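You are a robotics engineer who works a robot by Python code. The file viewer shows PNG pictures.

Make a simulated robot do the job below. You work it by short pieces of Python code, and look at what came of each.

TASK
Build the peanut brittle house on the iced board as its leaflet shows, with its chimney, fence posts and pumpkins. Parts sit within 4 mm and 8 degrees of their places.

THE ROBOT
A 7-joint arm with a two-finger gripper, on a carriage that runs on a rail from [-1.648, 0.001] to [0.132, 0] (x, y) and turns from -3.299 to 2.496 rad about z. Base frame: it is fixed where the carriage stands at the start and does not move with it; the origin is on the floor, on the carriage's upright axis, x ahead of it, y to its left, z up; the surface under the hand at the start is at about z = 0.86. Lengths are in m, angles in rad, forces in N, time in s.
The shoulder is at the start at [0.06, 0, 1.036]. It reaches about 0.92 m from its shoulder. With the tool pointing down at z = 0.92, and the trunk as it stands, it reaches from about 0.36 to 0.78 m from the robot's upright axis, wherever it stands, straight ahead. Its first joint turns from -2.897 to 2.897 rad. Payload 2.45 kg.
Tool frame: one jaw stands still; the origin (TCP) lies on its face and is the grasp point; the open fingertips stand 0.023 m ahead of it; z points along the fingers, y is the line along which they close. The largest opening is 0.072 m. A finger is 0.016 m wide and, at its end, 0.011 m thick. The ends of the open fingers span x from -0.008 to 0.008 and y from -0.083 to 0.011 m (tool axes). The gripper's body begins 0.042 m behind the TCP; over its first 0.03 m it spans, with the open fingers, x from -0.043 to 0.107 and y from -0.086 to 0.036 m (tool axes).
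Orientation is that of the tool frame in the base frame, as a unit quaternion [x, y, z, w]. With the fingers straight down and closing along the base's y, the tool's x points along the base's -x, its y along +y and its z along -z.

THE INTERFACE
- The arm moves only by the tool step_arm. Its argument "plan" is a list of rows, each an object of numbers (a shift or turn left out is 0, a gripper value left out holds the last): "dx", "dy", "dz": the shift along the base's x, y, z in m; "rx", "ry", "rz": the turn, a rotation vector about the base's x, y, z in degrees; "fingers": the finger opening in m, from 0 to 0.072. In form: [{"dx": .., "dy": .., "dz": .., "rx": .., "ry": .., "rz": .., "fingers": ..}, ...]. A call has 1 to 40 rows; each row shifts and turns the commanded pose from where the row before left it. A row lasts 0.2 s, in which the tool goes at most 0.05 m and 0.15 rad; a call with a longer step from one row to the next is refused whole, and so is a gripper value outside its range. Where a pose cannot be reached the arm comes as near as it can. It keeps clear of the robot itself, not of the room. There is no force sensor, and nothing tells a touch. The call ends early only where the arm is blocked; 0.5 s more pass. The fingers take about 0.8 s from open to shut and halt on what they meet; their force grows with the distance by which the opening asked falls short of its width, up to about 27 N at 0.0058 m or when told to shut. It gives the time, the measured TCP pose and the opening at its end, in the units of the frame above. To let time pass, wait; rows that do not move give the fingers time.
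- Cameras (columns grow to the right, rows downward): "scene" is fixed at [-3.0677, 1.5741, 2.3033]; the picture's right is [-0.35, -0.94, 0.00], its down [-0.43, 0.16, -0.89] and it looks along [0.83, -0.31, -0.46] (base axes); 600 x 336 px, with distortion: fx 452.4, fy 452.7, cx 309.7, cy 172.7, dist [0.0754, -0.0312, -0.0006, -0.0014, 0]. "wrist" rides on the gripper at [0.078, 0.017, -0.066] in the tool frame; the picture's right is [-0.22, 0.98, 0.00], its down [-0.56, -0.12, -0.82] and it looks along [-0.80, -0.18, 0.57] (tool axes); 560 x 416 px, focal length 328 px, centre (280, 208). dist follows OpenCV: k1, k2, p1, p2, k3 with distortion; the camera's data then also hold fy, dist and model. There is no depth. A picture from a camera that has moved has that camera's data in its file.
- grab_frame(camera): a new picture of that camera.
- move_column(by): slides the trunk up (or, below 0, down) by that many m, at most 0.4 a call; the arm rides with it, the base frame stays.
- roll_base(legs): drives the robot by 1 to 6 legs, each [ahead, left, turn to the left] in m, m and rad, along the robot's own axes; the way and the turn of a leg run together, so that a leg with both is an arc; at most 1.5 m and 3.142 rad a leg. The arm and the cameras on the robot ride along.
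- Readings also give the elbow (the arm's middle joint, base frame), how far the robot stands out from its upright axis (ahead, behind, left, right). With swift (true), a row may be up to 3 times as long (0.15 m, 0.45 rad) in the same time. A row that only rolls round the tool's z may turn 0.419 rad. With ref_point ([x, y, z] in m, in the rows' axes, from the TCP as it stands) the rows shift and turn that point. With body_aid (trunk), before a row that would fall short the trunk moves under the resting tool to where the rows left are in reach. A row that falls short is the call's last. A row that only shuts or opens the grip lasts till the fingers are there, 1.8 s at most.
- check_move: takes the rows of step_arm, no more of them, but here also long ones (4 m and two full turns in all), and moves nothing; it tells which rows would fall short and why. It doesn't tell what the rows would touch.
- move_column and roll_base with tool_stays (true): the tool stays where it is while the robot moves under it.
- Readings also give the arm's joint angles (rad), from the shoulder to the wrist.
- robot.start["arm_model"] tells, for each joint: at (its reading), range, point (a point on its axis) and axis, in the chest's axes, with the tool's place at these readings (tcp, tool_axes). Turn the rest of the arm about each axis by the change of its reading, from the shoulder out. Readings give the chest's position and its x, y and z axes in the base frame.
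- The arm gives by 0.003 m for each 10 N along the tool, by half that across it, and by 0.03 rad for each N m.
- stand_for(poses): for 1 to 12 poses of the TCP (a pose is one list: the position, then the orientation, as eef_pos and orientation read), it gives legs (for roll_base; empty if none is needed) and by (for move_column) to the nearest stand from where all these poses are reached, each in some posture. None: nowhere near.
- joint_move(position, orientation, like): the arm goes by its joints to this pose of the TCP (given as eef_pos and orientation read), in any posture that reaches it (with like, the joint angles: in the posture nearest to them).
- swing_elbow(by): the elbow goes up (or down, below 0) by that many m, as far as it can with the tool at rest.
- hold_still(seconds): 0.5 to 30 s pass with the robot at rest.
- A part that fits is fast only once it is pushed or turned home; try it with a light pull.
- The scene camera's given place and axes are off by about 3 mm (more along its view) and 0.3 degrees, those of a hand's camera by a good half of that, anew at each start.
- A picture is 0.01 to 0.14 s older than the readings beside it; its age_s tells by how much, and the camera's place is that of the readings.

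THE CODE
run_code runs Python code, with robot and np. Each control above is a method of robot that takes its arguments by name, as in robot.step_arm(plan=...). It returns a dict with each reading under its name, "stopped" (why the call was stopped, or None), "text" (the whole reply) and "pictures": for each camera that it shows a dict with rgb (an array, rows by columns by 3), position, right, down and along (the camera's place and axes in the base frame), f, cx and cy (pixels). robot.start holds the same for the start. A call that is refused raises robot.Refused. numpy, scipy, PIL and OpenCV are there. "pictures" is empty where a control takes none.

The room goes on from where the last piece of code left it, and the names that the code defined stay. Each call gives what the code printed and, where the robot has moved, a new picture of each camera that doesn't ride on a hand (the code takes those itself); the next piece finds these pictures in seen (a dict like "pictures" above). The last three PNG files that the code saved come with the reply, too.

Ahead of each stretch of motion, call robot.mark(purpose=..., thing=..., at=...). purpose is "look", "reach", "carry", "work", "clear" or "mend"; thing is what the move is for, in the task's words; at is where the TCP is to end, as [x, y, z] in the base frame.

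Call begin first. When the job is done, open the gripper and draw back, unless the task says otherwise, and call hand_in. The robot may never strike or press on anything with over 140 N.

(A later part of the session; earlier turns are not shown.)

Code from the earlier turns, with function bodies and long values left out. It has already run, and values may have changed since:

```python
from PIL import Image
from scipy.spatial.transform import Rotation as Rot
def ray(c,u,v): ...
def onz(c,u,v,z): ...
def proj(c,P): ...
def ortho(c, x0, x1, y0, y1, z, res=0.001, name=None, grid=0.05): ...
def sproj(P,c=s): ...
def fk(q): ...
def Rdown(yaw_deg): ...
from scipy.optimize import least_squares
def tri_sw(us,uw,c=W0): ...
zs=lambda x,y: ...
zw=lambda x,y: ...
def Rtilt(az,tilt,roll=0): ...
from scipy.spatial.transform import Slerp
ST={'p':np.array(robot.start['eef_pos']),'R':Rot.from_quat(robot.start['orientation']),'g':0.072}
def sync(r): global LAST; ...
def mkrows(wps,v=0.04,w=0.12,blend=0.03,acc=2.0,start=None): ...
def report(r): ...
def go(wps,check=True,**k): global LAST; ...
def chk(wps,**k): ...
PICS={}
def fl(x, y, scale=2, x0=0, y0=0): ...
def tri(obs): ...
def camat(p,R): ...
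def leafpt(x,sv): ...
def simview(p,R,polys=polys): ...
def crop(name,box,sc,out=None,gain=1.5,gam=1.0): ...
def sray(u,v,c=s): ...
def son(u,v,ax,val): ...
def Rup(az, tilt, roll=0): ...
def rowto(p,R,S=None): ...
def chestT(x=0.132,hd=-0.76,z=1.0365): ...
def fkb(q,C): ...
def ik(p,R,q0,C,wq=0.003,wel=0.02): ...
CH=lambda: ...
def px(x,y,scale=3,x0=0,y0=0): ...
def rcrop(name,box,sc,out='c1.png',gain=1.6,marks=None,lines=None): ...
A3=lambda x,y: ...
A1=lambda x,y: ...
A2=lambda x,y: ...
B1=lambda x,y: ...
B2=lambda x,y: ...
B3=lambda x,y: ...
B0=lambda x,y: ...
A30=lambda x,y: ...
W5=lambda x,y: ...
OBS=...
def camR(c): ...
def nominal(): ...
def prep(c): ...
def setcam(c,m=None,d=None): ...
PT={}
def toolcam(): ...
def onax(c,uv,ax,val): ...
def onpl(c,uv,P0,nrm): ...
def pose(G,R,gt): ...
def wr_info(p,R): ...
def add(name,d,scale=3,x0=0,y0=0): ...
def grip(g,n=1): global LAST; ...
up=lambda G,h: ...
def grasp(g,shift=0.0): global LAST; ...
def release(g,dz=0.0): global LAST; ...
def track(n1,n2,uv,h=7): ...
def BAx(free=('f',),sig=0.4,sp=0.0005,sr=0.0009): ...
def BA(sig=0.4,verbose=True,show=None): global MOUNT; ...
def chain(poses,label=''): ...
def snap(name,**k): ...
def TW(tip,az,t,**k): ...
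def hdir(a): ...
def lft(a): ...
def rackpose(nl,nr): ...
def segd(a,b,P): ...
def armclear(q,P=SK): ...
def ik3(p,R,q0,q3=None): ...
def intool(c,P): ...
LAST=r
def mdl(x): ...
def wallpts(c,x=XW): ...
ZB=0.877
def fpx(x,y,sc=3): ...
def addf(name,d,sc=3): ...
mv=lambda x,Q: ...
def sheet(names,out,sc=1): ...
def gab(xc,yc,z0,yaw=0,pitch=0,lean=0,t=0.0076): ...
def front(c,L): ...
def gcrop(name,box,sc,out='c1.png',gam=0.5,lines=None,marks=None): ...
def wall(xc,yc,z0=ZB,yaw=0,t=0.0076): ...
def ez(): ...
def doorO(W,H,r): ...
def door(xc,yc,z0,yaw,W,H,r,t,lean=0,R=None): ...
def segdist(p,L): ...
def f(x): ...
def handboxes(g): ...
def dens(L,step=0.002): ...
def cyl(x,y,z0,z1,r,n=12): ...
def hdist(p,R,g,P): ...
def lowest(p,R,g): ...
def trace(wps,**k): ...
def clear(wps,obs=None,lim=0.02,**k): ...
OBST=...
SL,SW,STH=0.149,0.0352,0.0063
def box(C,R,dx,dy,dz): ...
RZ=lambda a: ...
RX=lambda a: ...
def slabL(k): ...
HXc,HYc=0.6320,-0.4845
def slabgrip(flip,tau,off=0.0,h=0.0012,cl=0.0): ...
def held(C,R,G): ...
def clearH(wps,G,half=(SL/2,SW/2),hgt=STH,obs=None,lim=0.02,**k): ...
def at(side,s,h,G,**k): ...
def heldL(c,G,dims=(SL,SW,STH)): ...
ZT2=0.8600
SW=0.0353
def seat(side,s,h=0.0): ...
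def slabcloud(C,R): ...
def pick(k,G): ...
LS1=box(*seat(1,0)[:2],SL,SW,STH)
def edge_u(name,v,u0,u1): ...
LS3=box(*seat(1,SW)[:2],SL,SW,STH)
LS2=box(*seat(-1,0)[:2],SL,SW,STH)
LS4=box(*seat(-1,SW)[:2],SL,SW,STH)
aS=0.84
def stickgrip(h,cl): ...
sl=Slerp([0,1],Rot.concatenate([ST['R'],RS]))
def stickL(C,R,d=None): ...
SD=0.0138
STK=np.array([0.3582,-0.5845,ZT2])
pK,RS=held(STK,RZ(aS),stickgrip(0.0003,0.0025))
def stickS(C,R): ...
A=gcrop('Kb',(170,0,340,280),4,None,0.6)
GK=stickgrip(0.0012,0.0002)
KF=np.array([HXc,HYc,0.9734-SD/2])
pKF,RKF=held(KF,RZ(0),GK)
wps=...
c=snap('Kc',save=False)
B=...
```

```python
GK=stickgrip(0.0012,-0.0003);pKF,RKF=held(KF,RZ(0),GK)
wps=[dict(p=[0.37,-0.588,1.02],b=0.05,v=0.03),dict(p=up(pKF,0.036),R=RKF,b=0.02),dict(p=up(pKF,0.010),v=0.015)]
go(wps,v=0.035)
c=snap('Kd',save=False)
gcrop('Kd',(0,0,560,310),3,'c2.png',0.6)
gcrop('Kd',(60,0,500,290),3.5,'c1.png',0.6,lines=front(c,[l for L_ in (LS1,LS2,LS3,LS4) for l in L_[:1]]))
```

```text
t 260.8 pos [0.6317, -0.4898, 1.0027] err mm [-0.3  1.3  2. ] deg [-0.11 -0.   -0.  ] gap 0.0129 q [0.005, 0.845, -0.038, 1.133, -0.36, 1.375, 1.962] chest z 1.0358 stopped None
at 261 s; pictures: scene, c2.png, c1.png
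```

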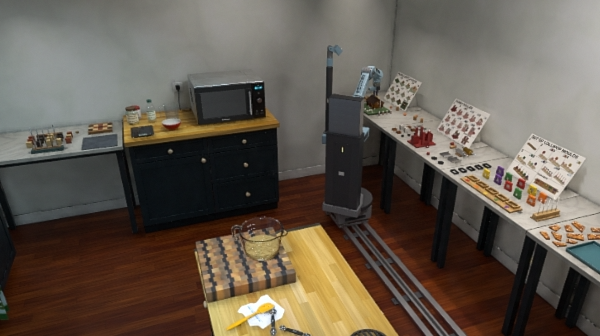

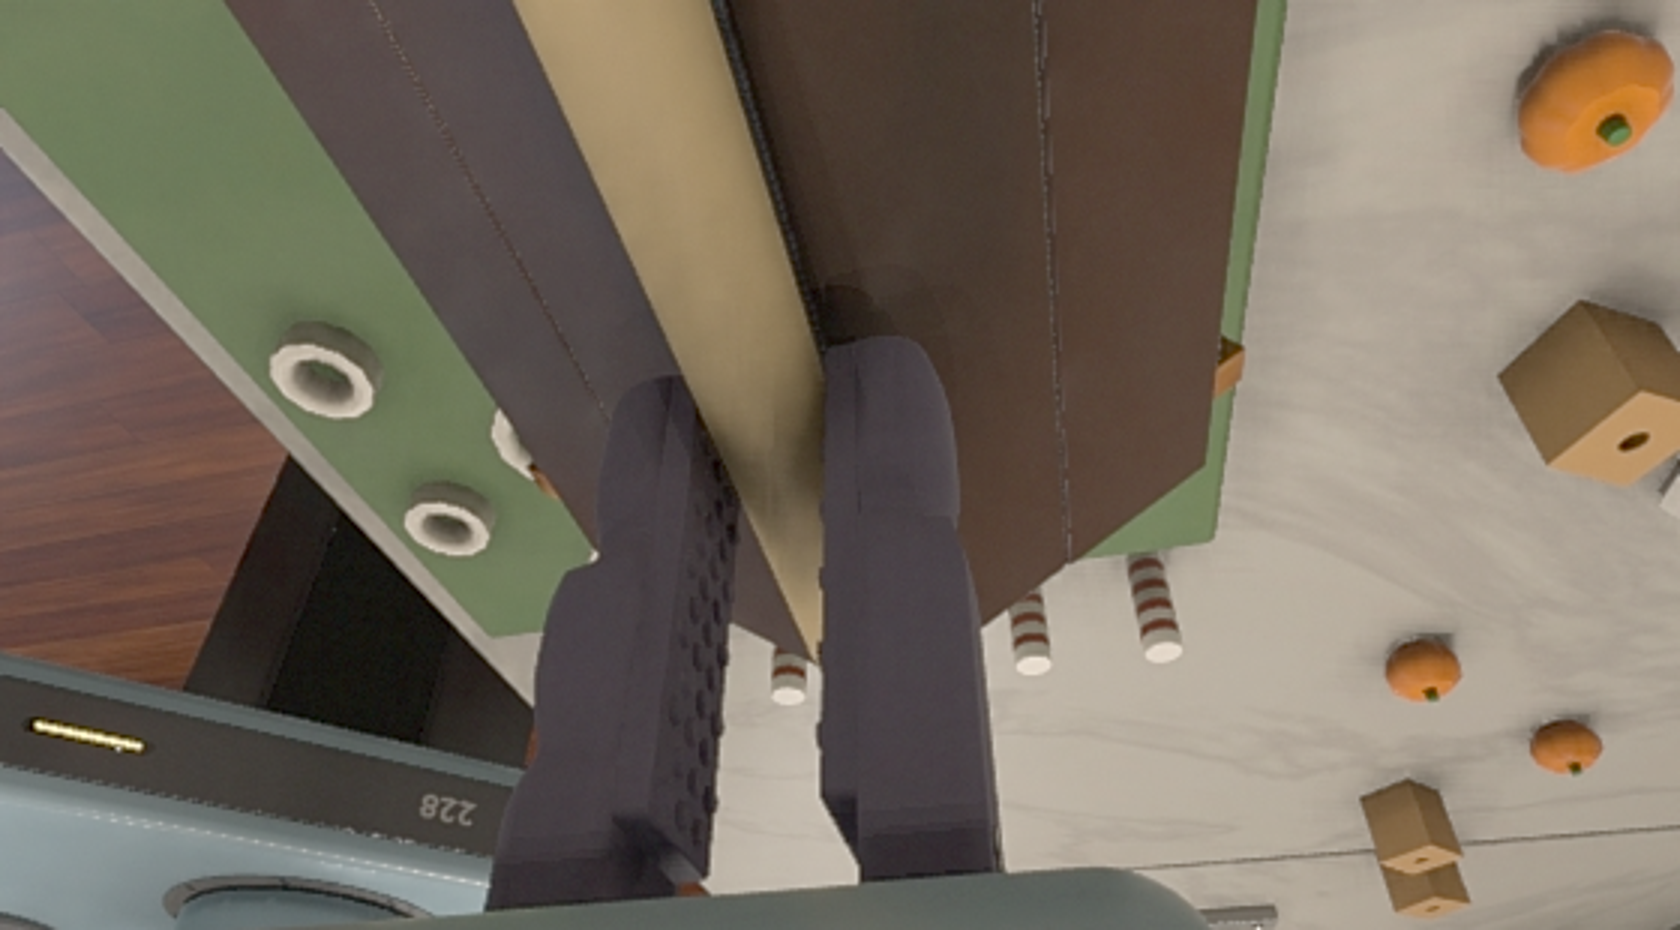

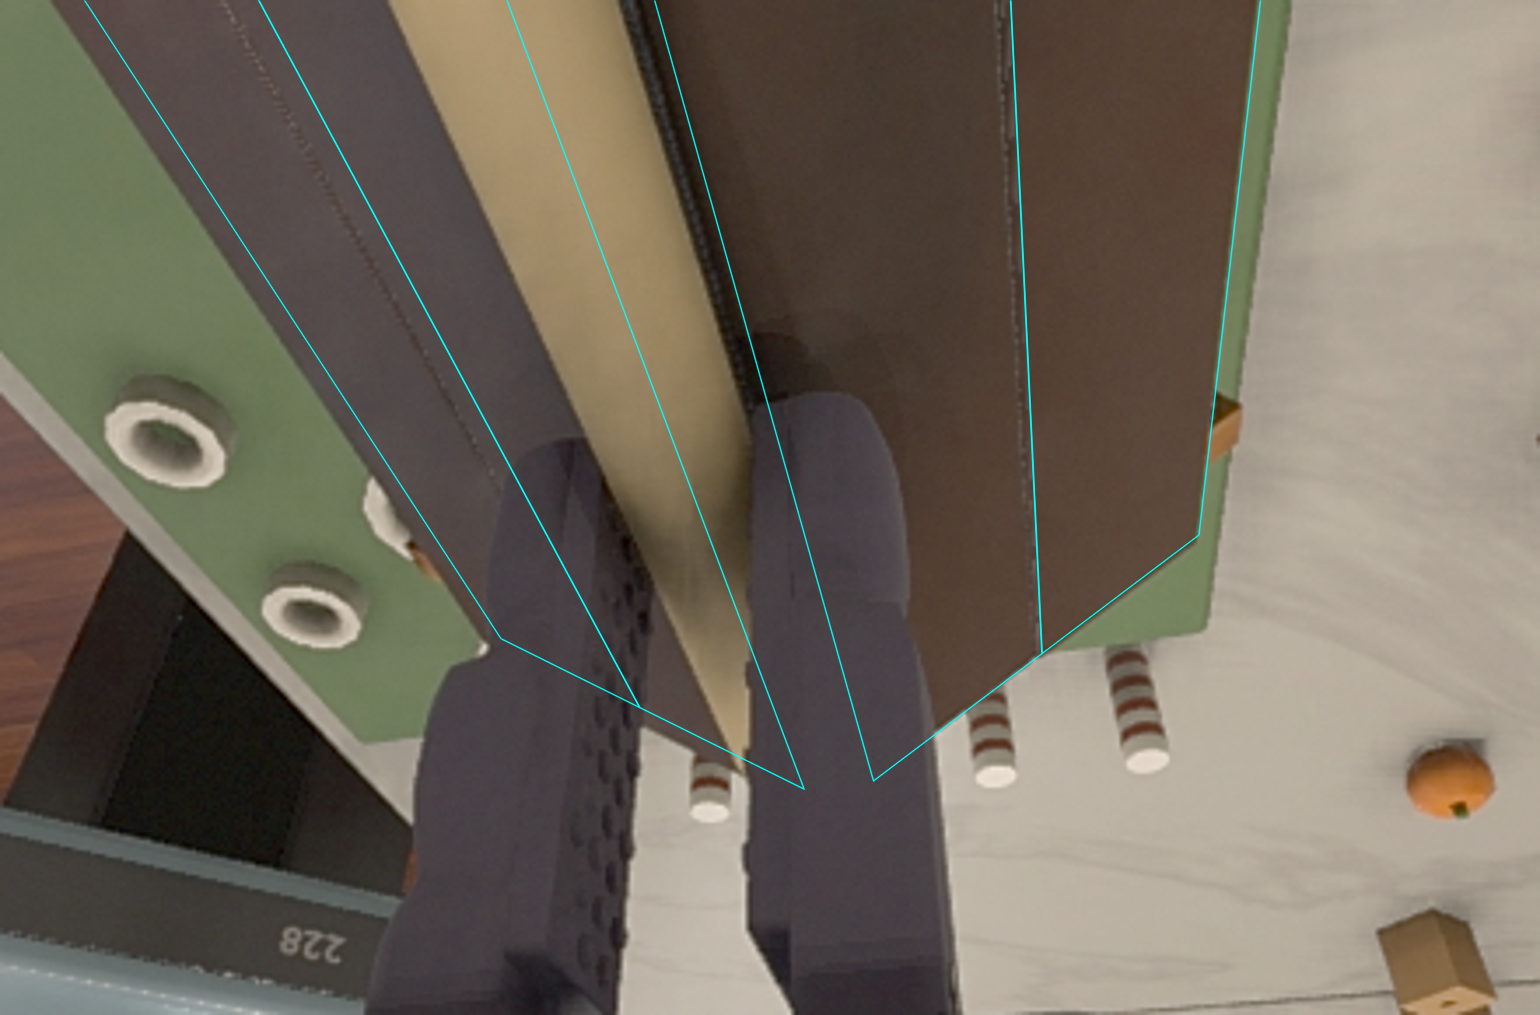

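```python
add('Kd',dict(sock3=(323,380),sock4=(448,527),K1=(1164,651),K2=(1033,664),stemA=(1617,133),hole1=(1633,441)))
add('Sza',dict(sock3=(693,165),sock4=(747,337),K1=(1336,763),K2=(1192,708)))
add('Sl',dict(K1=(793,829),ring3=(1433,799),sock4=(1580,857)))
BA(verbose=False,show=['Kd','Sza','sock3','sock4','K1','K2','stemA','hole1'])
c=PICS['Kd'];print(c['ptrue'],c['cmd']['p'])
gcrop('Kd',(60,0,500,290),3.5,'c1.png',0.6,lines=front(c,[l for L_ in (LS1,LS2,LS3,LS4) for l in L_[:1]]))
```

```text
mount mm [-0.29  0.61  1.13] deg [ 0.11 -0.01 -0.  ] sd [0.22 0.19 0.31] [0.04 0.04 0.04] cost 212.2 n 461
Kd [-0.  -0.4  0.4] [ 0.01 -0.    0.03]
Sza [-0.6  0.   0.5] [-0.01  0.03 -0.01]
stemA [ 0.5779 -0.6323  0.88  ] [0.3 0.4 0.1 0.6 0.3 0.2 0.2]
hole1 [ 0.5019 -0.6584  0.8933] [0.2 0.2 0.1 0.1 0.2 0.2]
K1 [ 0.4375 -0.5506  0.8972] [0.3 0.2 0.1 0.6 0.2 0.4 0.2]
sock3 [ 0.5819 -0.3538  0.8854] [0.1 0.1 0.1 0.1 0.1]
K2 [ 0.4389 -0.5103  0.8977] [0.1 0.2 0.1 0.2]
sock4 [ 0.5269 -0.3539  0.8854] [0.2 0.1 0.3 0.3 0.2]
[ 0.6321 -0.4902  1.0023] [ 0.632  -0.4911  1.0007]
at 261 s; pictures: c1.png
```

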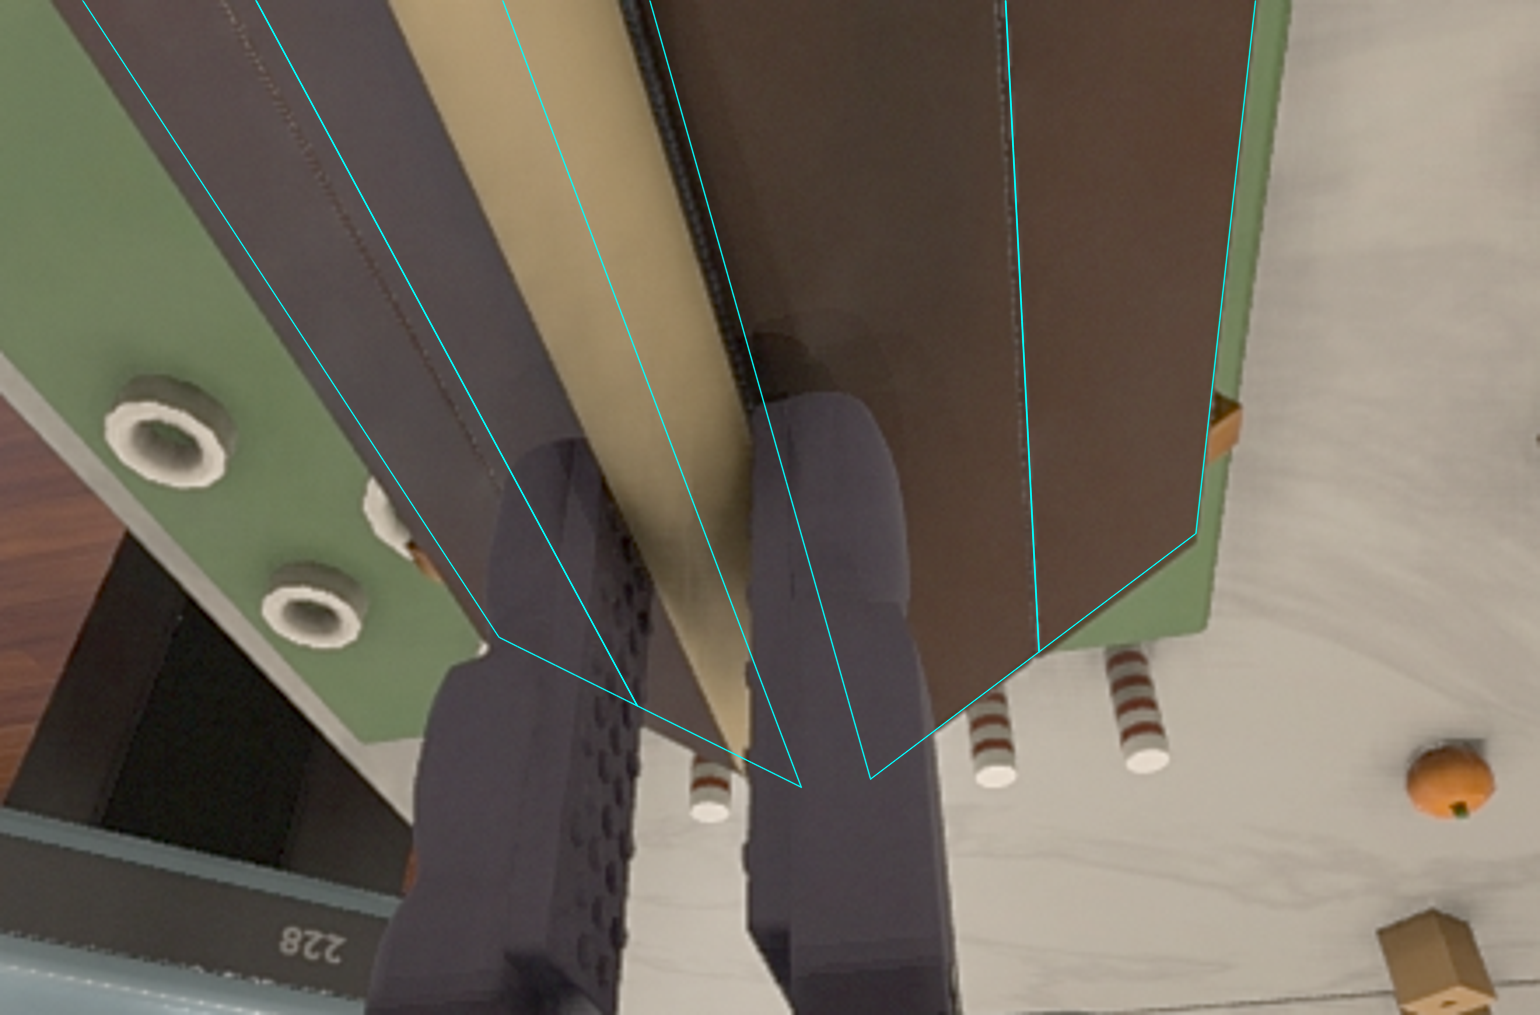

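```python
p1=np.array([pKF[0],pKF[1],0.9925])
go([dict(p=p1,v=0.005)])
c=snap('Ke',save=False)
A=gcrop('Ke',(150,0,380,280),3.5,None,0.6)
robot.mark(purpose='clear',thing='ridge stick',at=up(p1,0.04).tolist())
release(0.021)
c=snap('Kf',save=False)
B=gcrop('Kf',(150,0,380,280),3.5,None,0.6)
Image.fromarray(np.hstack([A,B])).save('c1.png')
```

```text
t 261.5 pos [0.631, -0.4896, 0.9957] err mm [-1.   1.5  3.2] deg [-0.11 -0.   -0.  ] gap 0.0129 q [0.005, 0.852, -0.038, 1.143, -0.353, 1.354, 1.967] chest z 1.0359 stopped None
t 262.1 pos [0.6309, -0.4898, 0.9956] err mm [-1.1  1.3  3.1] deg [-0.23 -0.11 -0.  ] gap 0.0208 q [0.005, 0.852, -0.038, 1.145, -0.353, 1.353, 1.969] chest z 1.0358 stopped None
at 262 s; pictures: scene, c1.png
```

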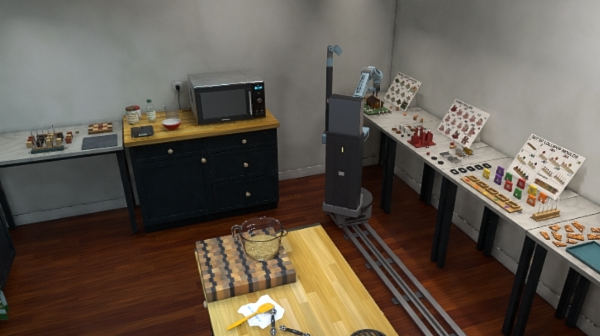

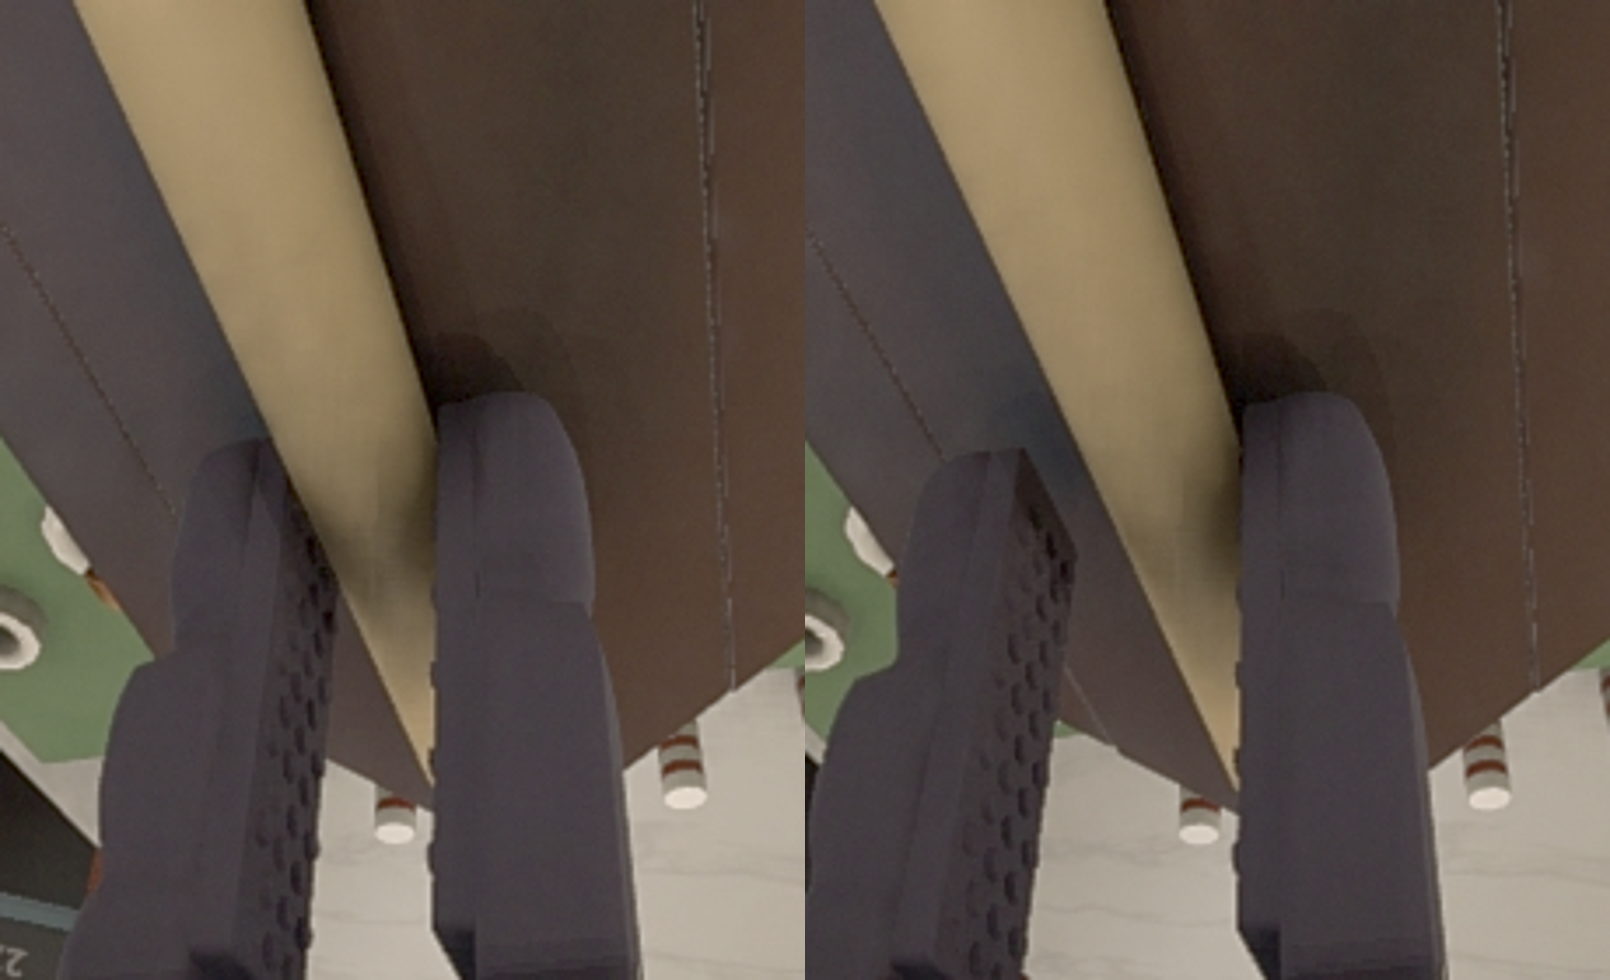

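```python
T=[gcrop('G1c',(105,70,145,110),10,None,0.7),gcrop('a3',(155,30,195,70),10,None,0.7),gcrop('p1c',(20,18,60,58),10,None,0.7),gcrop('Sy',(250,258,290,298),10,None,0.7)]
T2=[gcrop('Sl',(170,280,210,320),10,None,0.7),gcrop('Sg',(315,235,355,275),10,None,0.7),gcrop('Sa',(170,280,210,320),10,None,0.7),gcrop('Kd',(210,280,250,320),10,None,0.7)]
Image.fromarray(np.vstack([np.hstack(T),np.hstack(T2)])).save('c1.png')
A=gcrop('Ka',(395,195,495,315),7,None,0.7);B=gcrop('Su',(400,195,500,315),7,None,0.7)
Image.fromarray(np.hstack([A,B])).save('c2.png')
A=gcrop('now0',(405,165,475,225),9,None,0.7);B=gcrop('a3',(45,75,115,135),9,None,0.7);C_=gcrop('Kd',(490,100,560,160),9,None,0.7)
Image.fromarray(np.hstack([A,B,C_])).save('c3.png')
```

```text
at 262 s; pictures: c1.png, c2.png, c3.png
```

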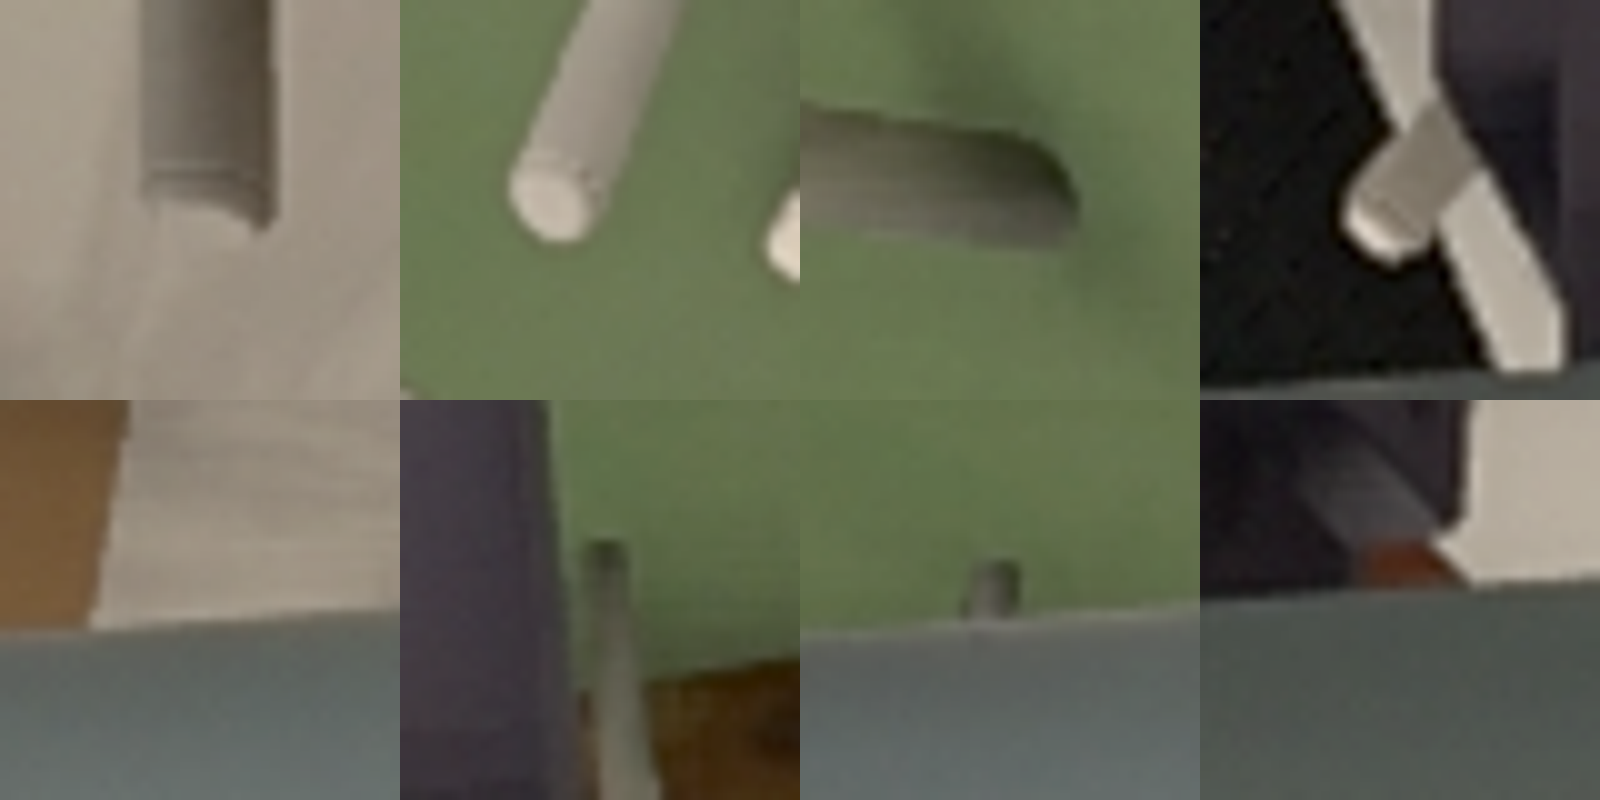

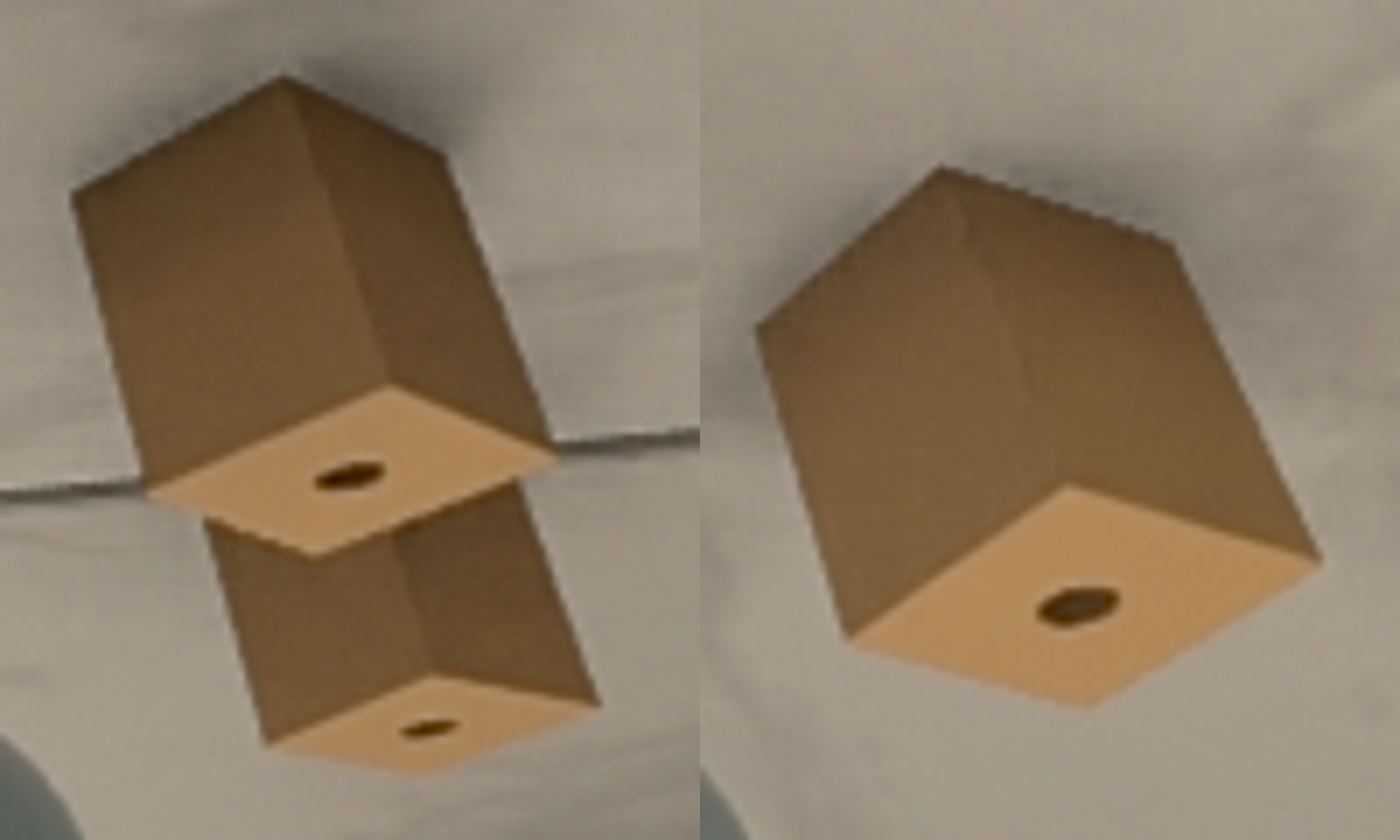

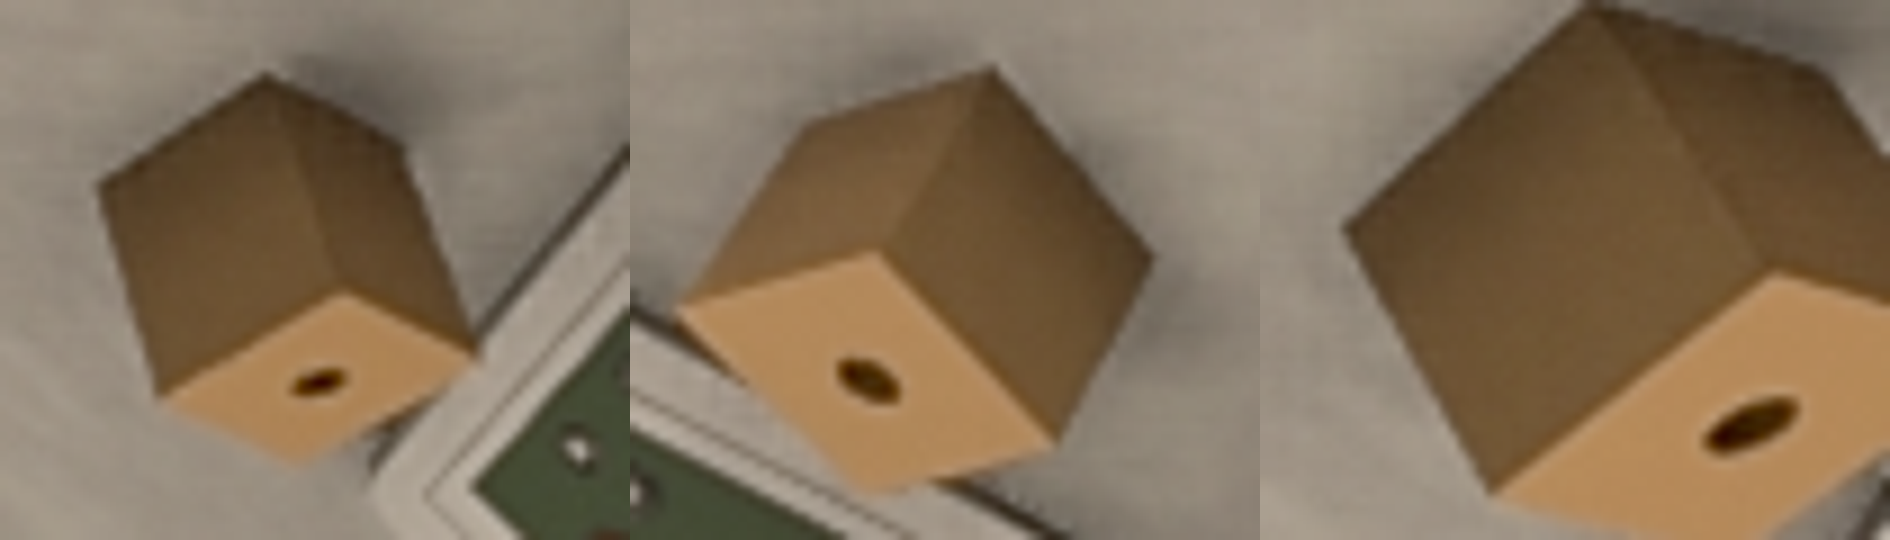

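```python
add('G1c',dict(skT=(207,213)),10,105,70);add('a3',dict(skT=(155,203)),10,155,30);add('Sy',dict(skT=(183,225)),10,250,258)
add('G1c',dict(stemA=(890,210),K1=(213,190),K2=(41,60)))
add('Ka',dict(hole2=(349,476),hole3=(429,728)),7,395,195);add('Su',dict(hole2=(378,607)),7,400,195)
add('Kd',dict(hole2=(1420,859),hole3=(1434,908),stemB=(1432,697),stemC=(1576,770)))
add('Ka',dict(stemB=(1318,226)));add('Sl',dict(stemB=(143,617)));add('So',dict(stemB=(144,620),K1=(790,833),ring3=(1436,806),sock4=(1583,865)));add('Su',dict(stemC=(1632,866)));add('Sg',dict(stemB=(112,703),K1=(654,776),K2=(790,750),ring3=(1289,661),sock4=(1492,688),stemA=(707,850)))
add('Sl',dict(K2=(1165,796)))
BA(verbose=False,show=['G1c','Sy','Ka','Su','skT','hole1','hole2','hole3','stemA','stemB','stemC','K1','K2'])
def fitblock(obs,x0):
    def cor(x):
        return np.array([[x[0],x[1],z]+RZ(x[2]).apply([i*x[3]/2,j*x[3]/2,0]) for z in (ZT2+x[4],ZT2) for i,j in ((1,1),(1,-1),(-1,-1),(-1,1))])
    def f(x):
        P=cor(x);r=[]
        for n_,top,uv in obs:
            d=proj(PICS[n_],P[:4] if top else P[4:])-uv;r+=list(d[np.linalg.norm(d,axis=1).argmin()])
        return np.r_[r,(x[3]-0.027)*100,(x[4]-0.033)*100]
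    best=min((least_squares(f,[x0[0],x0[1],a,0.027,0.033],x_scale=[1e-3,1e-3,1,1e-3,1e-3]) for a in (0,30,60)),key=lambda r:r.cost)
    print(best.x,np.abs(best.fun).max());return best.x
mk=lambda n_,top,pts,sc,x0,y0:[(n_,top,px(*p,sc,x0,y0)) for p in pts]
B1=fitblock(mk('now0',1,[(160,400),(343,290),(479,357),(295,470)],9,405,165)+mk('now0',0,[(97,186),(265,71),(402,146)],9,405,165)+mk('a3',1,[(48,308),(246,246),(428,444),(240,500)],9,45,75)+mk('a3',0,[(175,127),(363,65),(527,258)],9,45,75)+mk('Kd',1,[(232,496),(517,269)],9,490,100)+mk('Kd',0,[(83,231),(334,0)],9,490,100),PT['hole1'])
B2=fitblock(mk('Ka',1,[(147,495),(392,383),(560,457),(315,557)],7,395,195)+mk('Ka',0,[(72,193),(283,73),(445,155)],7,395,195)+mk('Su',1,[(147,641),(371,483),(624,563),(391,712)],7,400,195)+mk('Su',0,[(54,327),(241,165),(473,245)],7,400,195),PT['hole2'])
B3=fitblock(mk('Ka',1,[(268,746),(432,674),(601,708),(425,778)],7,395,195),PT['hole3'])
c=PICS['Su'];print('hole',np.linalg.norm(onax(c,px(336,615,7,400,195),2,0.893)-onax(c,px(420,599,7,400,195),2,0.893)))
c=PICS['G1c'];print('skewer',np.linalg.norm(onax(c,px(141,100,10,105,70),1,-0.484)-onax(c,px(274,88,10,105,70),1,-0.484)))
```

```text
mount mm [-0.45  0.61  1.07] deg [ 0.1   0.02 -0.02] sd [0.19 0.17 0.29] [0.03 0.04 0.04] cost 574.4 n 500
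G1c [0.2 0.4 0.2] [0.03 0.02 0.03]
Ka [-0.3 -0.   0.4] [-0.01  0.01 -0.01]
Su [ 0.   0.  -0.1] [0. 0. 0.]
Sy [ 0.2  0.1 -0.4] [-0.   -0.01 -0.  ]
stemA [ 0.578  -0.6324  0.8802] [0.3 0.5 0.2 0.5 0.4 0.1 0.4 1.8 0.4]
hole1 [ 0.5019 -0.6585  0.8933] [0.1 0.2 0.1 0.1 0.2 0.2]
K1 [ 0.4372 -0.5506  0.897 ] [0.4 0.2 0.1 0.5 0.2 0.6 0.5 0.8 0.4 0.3]
K2 [ 0.4386 -0.5104  0.8969] [ 0.4  0.4  0.3  0.2  0.5  0.6 63.3]
skT [ 0.5268 -0.4833  0.9727] [0.1 0.  0.1]
hole2 [ 0.2216 -0.6767  0.8924] [0.1 0.  0.2]
hole3 [ 0.1801 -0.6893  0.9029] [0. 0.]
stemB [ 0.3573 -0.6529  0.8808] [0.3 0.1 0.4 0.3 0.1]
stemC [ 0.278  -0.7279  0.8798] [0. 0.]
[ 0.5018 -0.6586 60.8453  0.0255  0.0327] 0.9066069657123137
[ 0.2218 -0.6765 45.0679  0.0258  0.0324] 1.8462160408165573
[  0.1484  -0.6992 -34.5216   0.0254   0.0326] 0.4480856798442687
hole 0.006383911527986036
skewer 0.005704455654635726
at 262 s; pictures: none, as the robot has not moved
```

```python
OBS['K2']=[o for o in OBS['K2'] if o[0]!='Sg'];del OBS['hole3'];del PT['hole3']
BA(verbose=False,show=['skT','hole1','hole2','K1','K2','stemB','stemC'])
BS,BH=0.0255,0.0326
BLK=[(0.5018,-0.6586,-29.15),(0.2217,-0.6766,-44.9),(0.1484,-0.6992,-34.5)]
def blockgrip(cl,dx=0.004,dz=0.014):
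    R=Rup(0,45);tip=np.array([dx,-(BS/2+cl),BH-dz]);return tip-0.023*R.apply([0,0,1]),R
def blockL(C,R,hole=True):
    t=np.linspace(0,2*np.pi,17);return box(C,R,BS,BS,BH)+[np.array(C)+R.apply(np.c_[0.0032*np.cos(t),0.0032*np.sin(t),np.full(17,BH)])]
SKP=PT['skT'].copy()
OBST['skewer']=cyl(SKP[0],SKP[1],ZB,0.973,0.0024,6)
OBST['ridge']=np.concatenate([np.linspace([0.5575,-0.484,0.9755],[0.7065,-0.484,0.9755],50)+[0,0.007*np.cos(t),0.007*np.sin(t)] for t in np.linspace(0,np.pi,7)])
for k in ('slab1','slab2','slab3','slab4'): OBST[k]=OBST[k]+[0,0,0.0015]
OBST.pop('blocks')
for i,b in enumerate(BLK): OBST['block%d'%(i+1)]=dens(box([b[0],b[1],ZT2],RZ(b[2]),BS,BS,BH))
def bpick(i,cl=0.0025): b=BLK[i];return held([b[0],b[1],ZT2],RZ(b[2]),blockgrip(cl))
pb,Rb=bpick(0);axb=Rb.apply([0,0,1]);preb=pb-0.035*axb+[0,0,0.01]
p0=ST['p'].copy();sl=Slerp([0,1],Rot.concatenate([ST['R'],Rb]))
wps=[dict(p=p0+[0,-0.002,0.003],v=0.008,b=0.002),dict(p=p0+[0,-0.004,0.035],v=0.025,b=0.015),dict(p=[0.52,-0.61,1.02],R=sl(0.6),g=0.037,b=0.04),dict(p=preb+[-0.008,0.004,0.03],R=Rb,b=0.015),dict(p=preb,v=0.025)]
clear(wps,lim=0.025);r=chk(wps)
for k in range(3):
    p_,R_=held([SKP[0],SKP[1],ZB+k*BH],RZ(0),blockgrip(0))
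    print(k,{n_:round(hdist(p_,R_,0.034,P)[0]*1000,1) for n_,P in OBST.items() if hdist(p_,R_,0.034,P)[0]<0.025},wr_info(p_,R_))
```

```text
mount mm [-0.44  0.57  1.09] deg [ 0.09  0.01 -0.02] sd [0.19 0.18 0.29] [0.03 0.04 0.04] cost 572.7 n 497
hole1 [ 0.5019 -0.6585  0.8933] [0.2 0.2 0.1 0.1 0.2 0.2]
K1 [ 0.4372 -0.5506  0.897 ] [0.3 0.3 0.1 0.5 0.2 0.5 0.5 0.8 0.5 0.5]
K2 [ 0.4387 -0.5103  0.897 ] [ 0.3  0.3  0.3  0.2  0.5 63.1]
skT [ 0.5267 -0.4833  0.9727] [0.1 0.  0.1]
hole2 [ 0.2216 -0.6766  0.8924] [0.1 0.  0.2]
stemB [ 0.3572 -0.6528  0.8808] [0.3 0.1 0.4 0.3 0.2]
stemC [ 0.278  -0.7278  0.8798] [0. 0.]
clearance: slab1 20.2 mm (movtip, row 0.0/12); slab3 3.9 mm (movtip, row 0.0/12); slab4 0.2 mm (fixtip, row 0.0/12); ridge 0.1 mm (fixtip, row 0.0/12); block1 20.5 mm (fixtip, row 12.0/12) | lowest z 0.9077
12 rows
every row is in reach
0 {'walls': np.float64(21.5), 'skewer': np.float64(5.7), 'posts': np.float64(16.8), 'ridge': np.float64(22.5)} wrist [ 0.386 -0.496  1.04 ] dist 0.5029
1 {'walls': np.float64(21.6), 'skewer': np.float64(10.7), 'slab1': np.float64(22.0), 'slab2': np.float64(24.6), 'slab3': np.float64(24.0), 'slab4': np.float64(24.6)} wrist [ 0.386 -0.496  1.073] dist 0.5042
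2 {'skewer': np.float64(10.7), 'slab3': np.float64(22.0), 'slab4': np.float64(21.1), 'ridge': np.float64(23.5)} wrist [ 0.386 -0.496  1.105] dist 0.5077
at 262 s; pictures: scene
```

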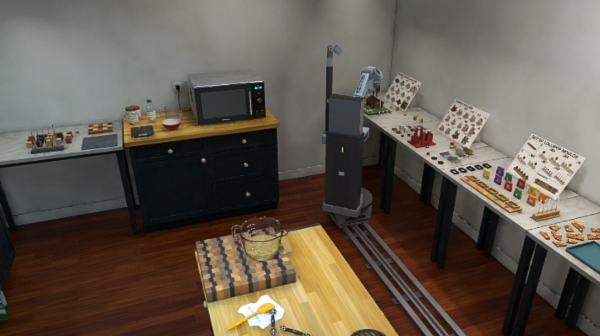

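```python
OBS['K2']=[o for o in OBS['K2'] if o[0]!='Sl'];add('Sg',dict(K2=(790,750)))
BA(verbose=False,show=['skT','hole1','K2'])
go(wps[:2])
c=snap('Kg',save=False)
gcrop('Kg',(0,0,560,310),3,'c2.png',0.6)
robot.mark(purpose='reach',thing='first chimney block',at=pb.tolist())
go(wps[2:],w=0.14)
print(armclear(LAST['joint angles']))
c=snap('C1a',save=False)
b=BLK[0]
gcrop('C1a',(100,0,420,220),5,'c1.png',0.6,lines=front(c,blockL([b[0],b[1],ZT2],RZ(b[2]))))
```

```text
mount mm [-0.44  0.66  1.12] deg [ 0.12  0.01 -0.02] sd [0.19 0.17 0.29] [0.03 0.04 0.04] cost 234.6 n 497
hole1 [ 0.5019 -0.6585  0.8933] [0.1 0.2 0.1 0.1 0.2 0.2]
K2 [ 0.4387 -0.5105  0.897 ] [0.3 0.6 0.2 0.1 0.4 0.6]
skT [ 0.5268 -0.4834  0.9727] [0.1 0.  0.1]
t 263.2 pos [0.6317, -0.4945, 1.0294] err mm [-0.3  0.6  1.9] deg [-0.11 -0.11 -0.  ] gap 0.0208 q [0.005, 0.833, -0.051, 1.072, -0.386, 1.466, 1.918] chest z 1.0358 stopped None
t 265.7 pos [0.4607, -0.6536, 0.9312] err mm [-1.3  0.3  1.6] deg [ 0.14  0.15 -0.13] gap 0.0368 q [0.855, 0.934, 0.567, 1.548, 0.508, 0.255, 1.688] chest z 1.0364 stopped None
forearm axis to point 0.224, elbow [ 0.181 -0.387  1.252] wrist [ 0.348 -0.591  1.06 ]
at 266 s; pictures: scene, c2.png, c1.png
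```

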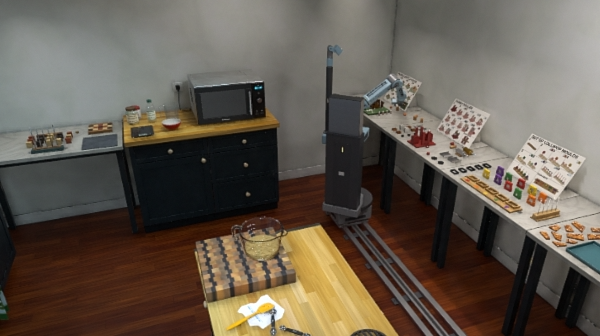

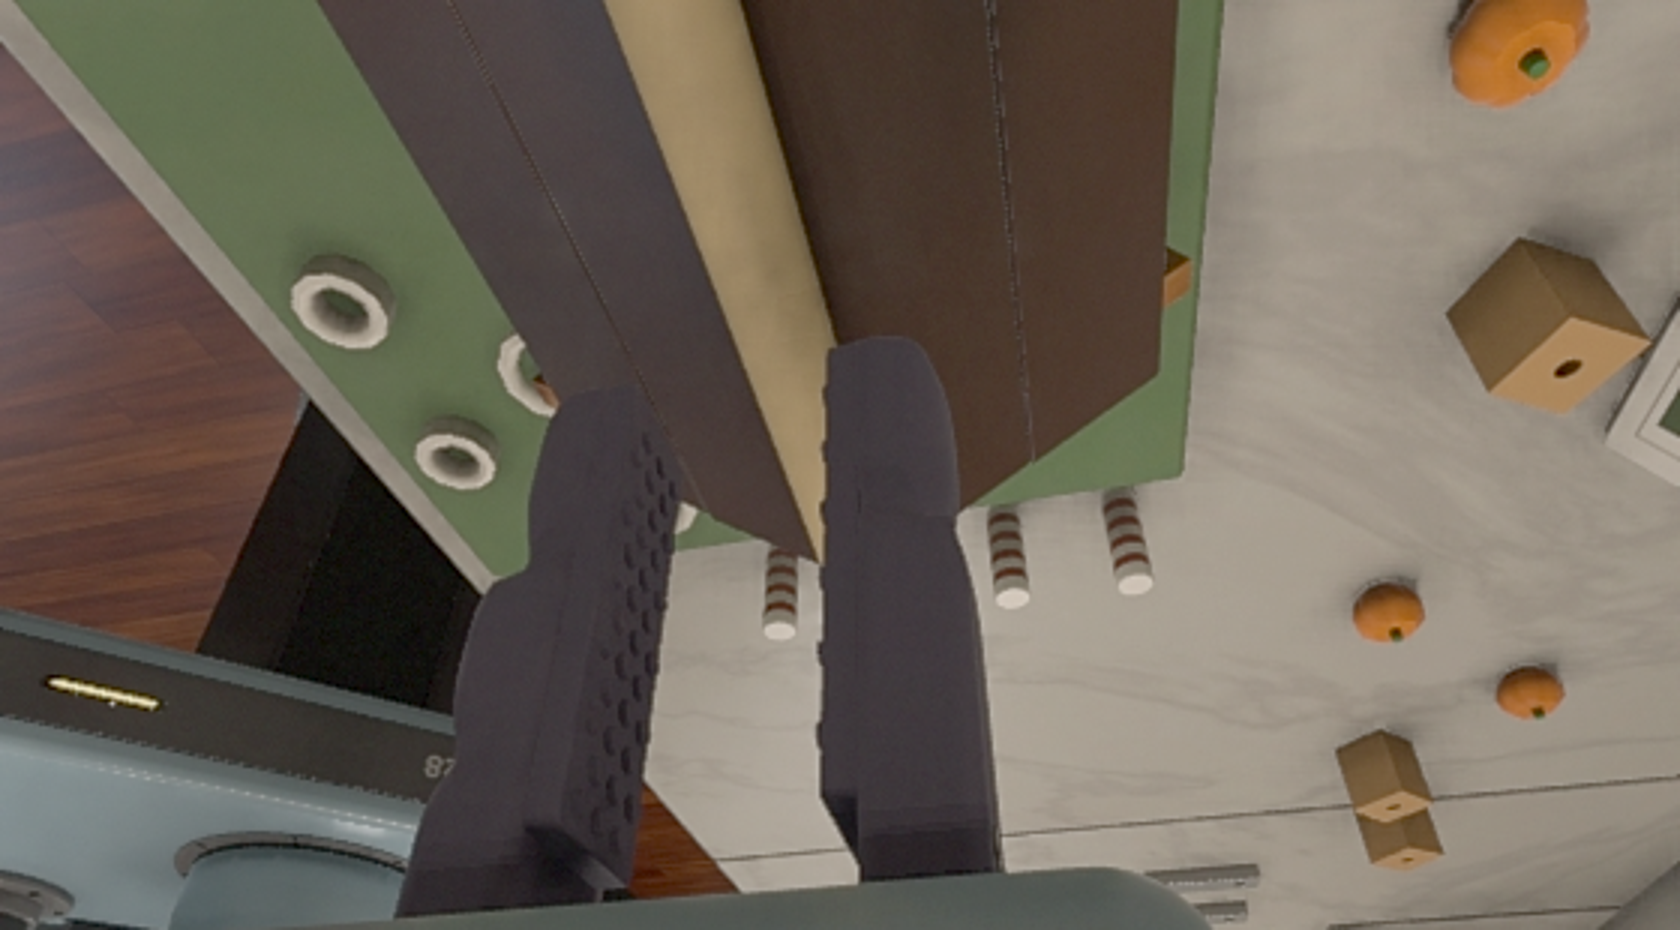

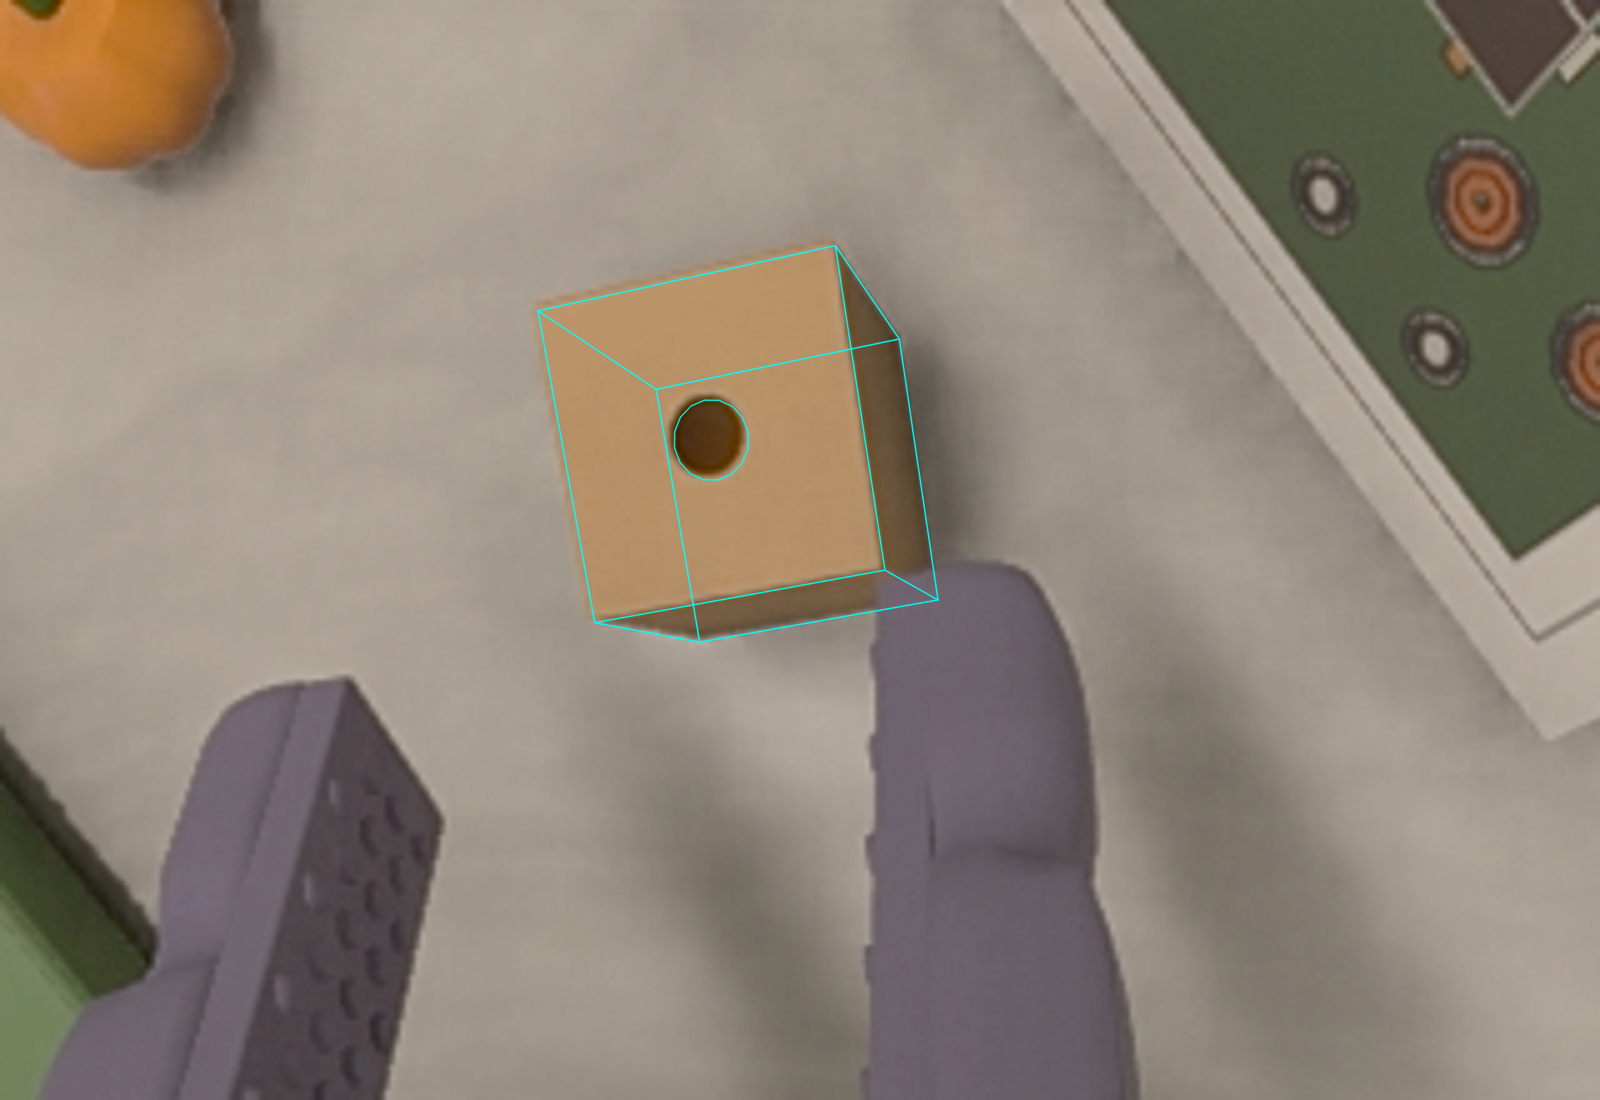

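```python
go([dict(p=pb,v=0.016)])
grasp(0.018,0.0026)
c=snap('C1b',save=False)
GBk=blockgrip(0.0002)
def heldB(c,G):
    Rs=c['Rtrue']*G[1].inv();C=c['ptrue']-Rs.apply(G[0]);return blockL(C,Rs)
gcrop('C1b',(150,60,350,220),7,'c1.png',0.6,lines=front(c,heldB(c,GBk)))
def onsk(z,G,dx=0,dy=0,**k):
    p_,R_=held([SKP[0]+dx,SKP[1]+dy,z],RZ(0),G);return dict(p=p_,R=R_,**k)
w1=onsk(0.995,GBk,b=0.012);w2=onsk(0.978,GBk,v=0.012)
sl=Slerp([0,1],Rot.concatenate([ST['R'],w1['R']]))
wps=[dict(p=ST['p']+[-0.005,0.01,0.10],R=sl(0.25),v=0.03,b=0.05),dict(p=w1['p']+[-0.005,-0.04,0.002],R=w1['R'],b=0.02),w1,w2]
OBST.pop('block1')
clear(wps,lim=0.025);clearH(wps,GBk,half=(BS/2,BS/2),hgt=BH,lim=0.025);r=chk(wps,v=0.035)
```

```text
t 266.8 pos [0.4823, -0.6637, 0.8972] err mm [-1.4  2.2  2.3] deg [ 0.14  0.15 -0.13] gap 0.0368 q [0.798, 1.021, 0.546, 1.468, 0.515, 0.232, 1.686] chest z 1.0364 stopped None
t 268.0 pos [0.4853, -0.6636, 0.8973] err mm [0.4 0.1 2.4] deg [ 0.14  0.15 -0.13] gap 0.0248 q [0.798, 1.019, 0.55, 1.477, 0.52, 0.223, 1.686] chest z 1.0364 stopped None
clearance: skewer 18.2 mm (movtip, row 11.0/11); posts 18.3 mm (body, row 0.0/11); board 17.2 mm (body, row 0.0/11) | lowest z 0.8729
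held part clearance: skewer 5.0 mm (row 11.0/11); slab3 19.1 mm (row 11.0/11); slab4 19.2 mm (row 11.0/11); ridge 18.0 mm (row 10.7/11)
11 rows
every row is in reach
at 268 s; pictures: scene, c1.png
```

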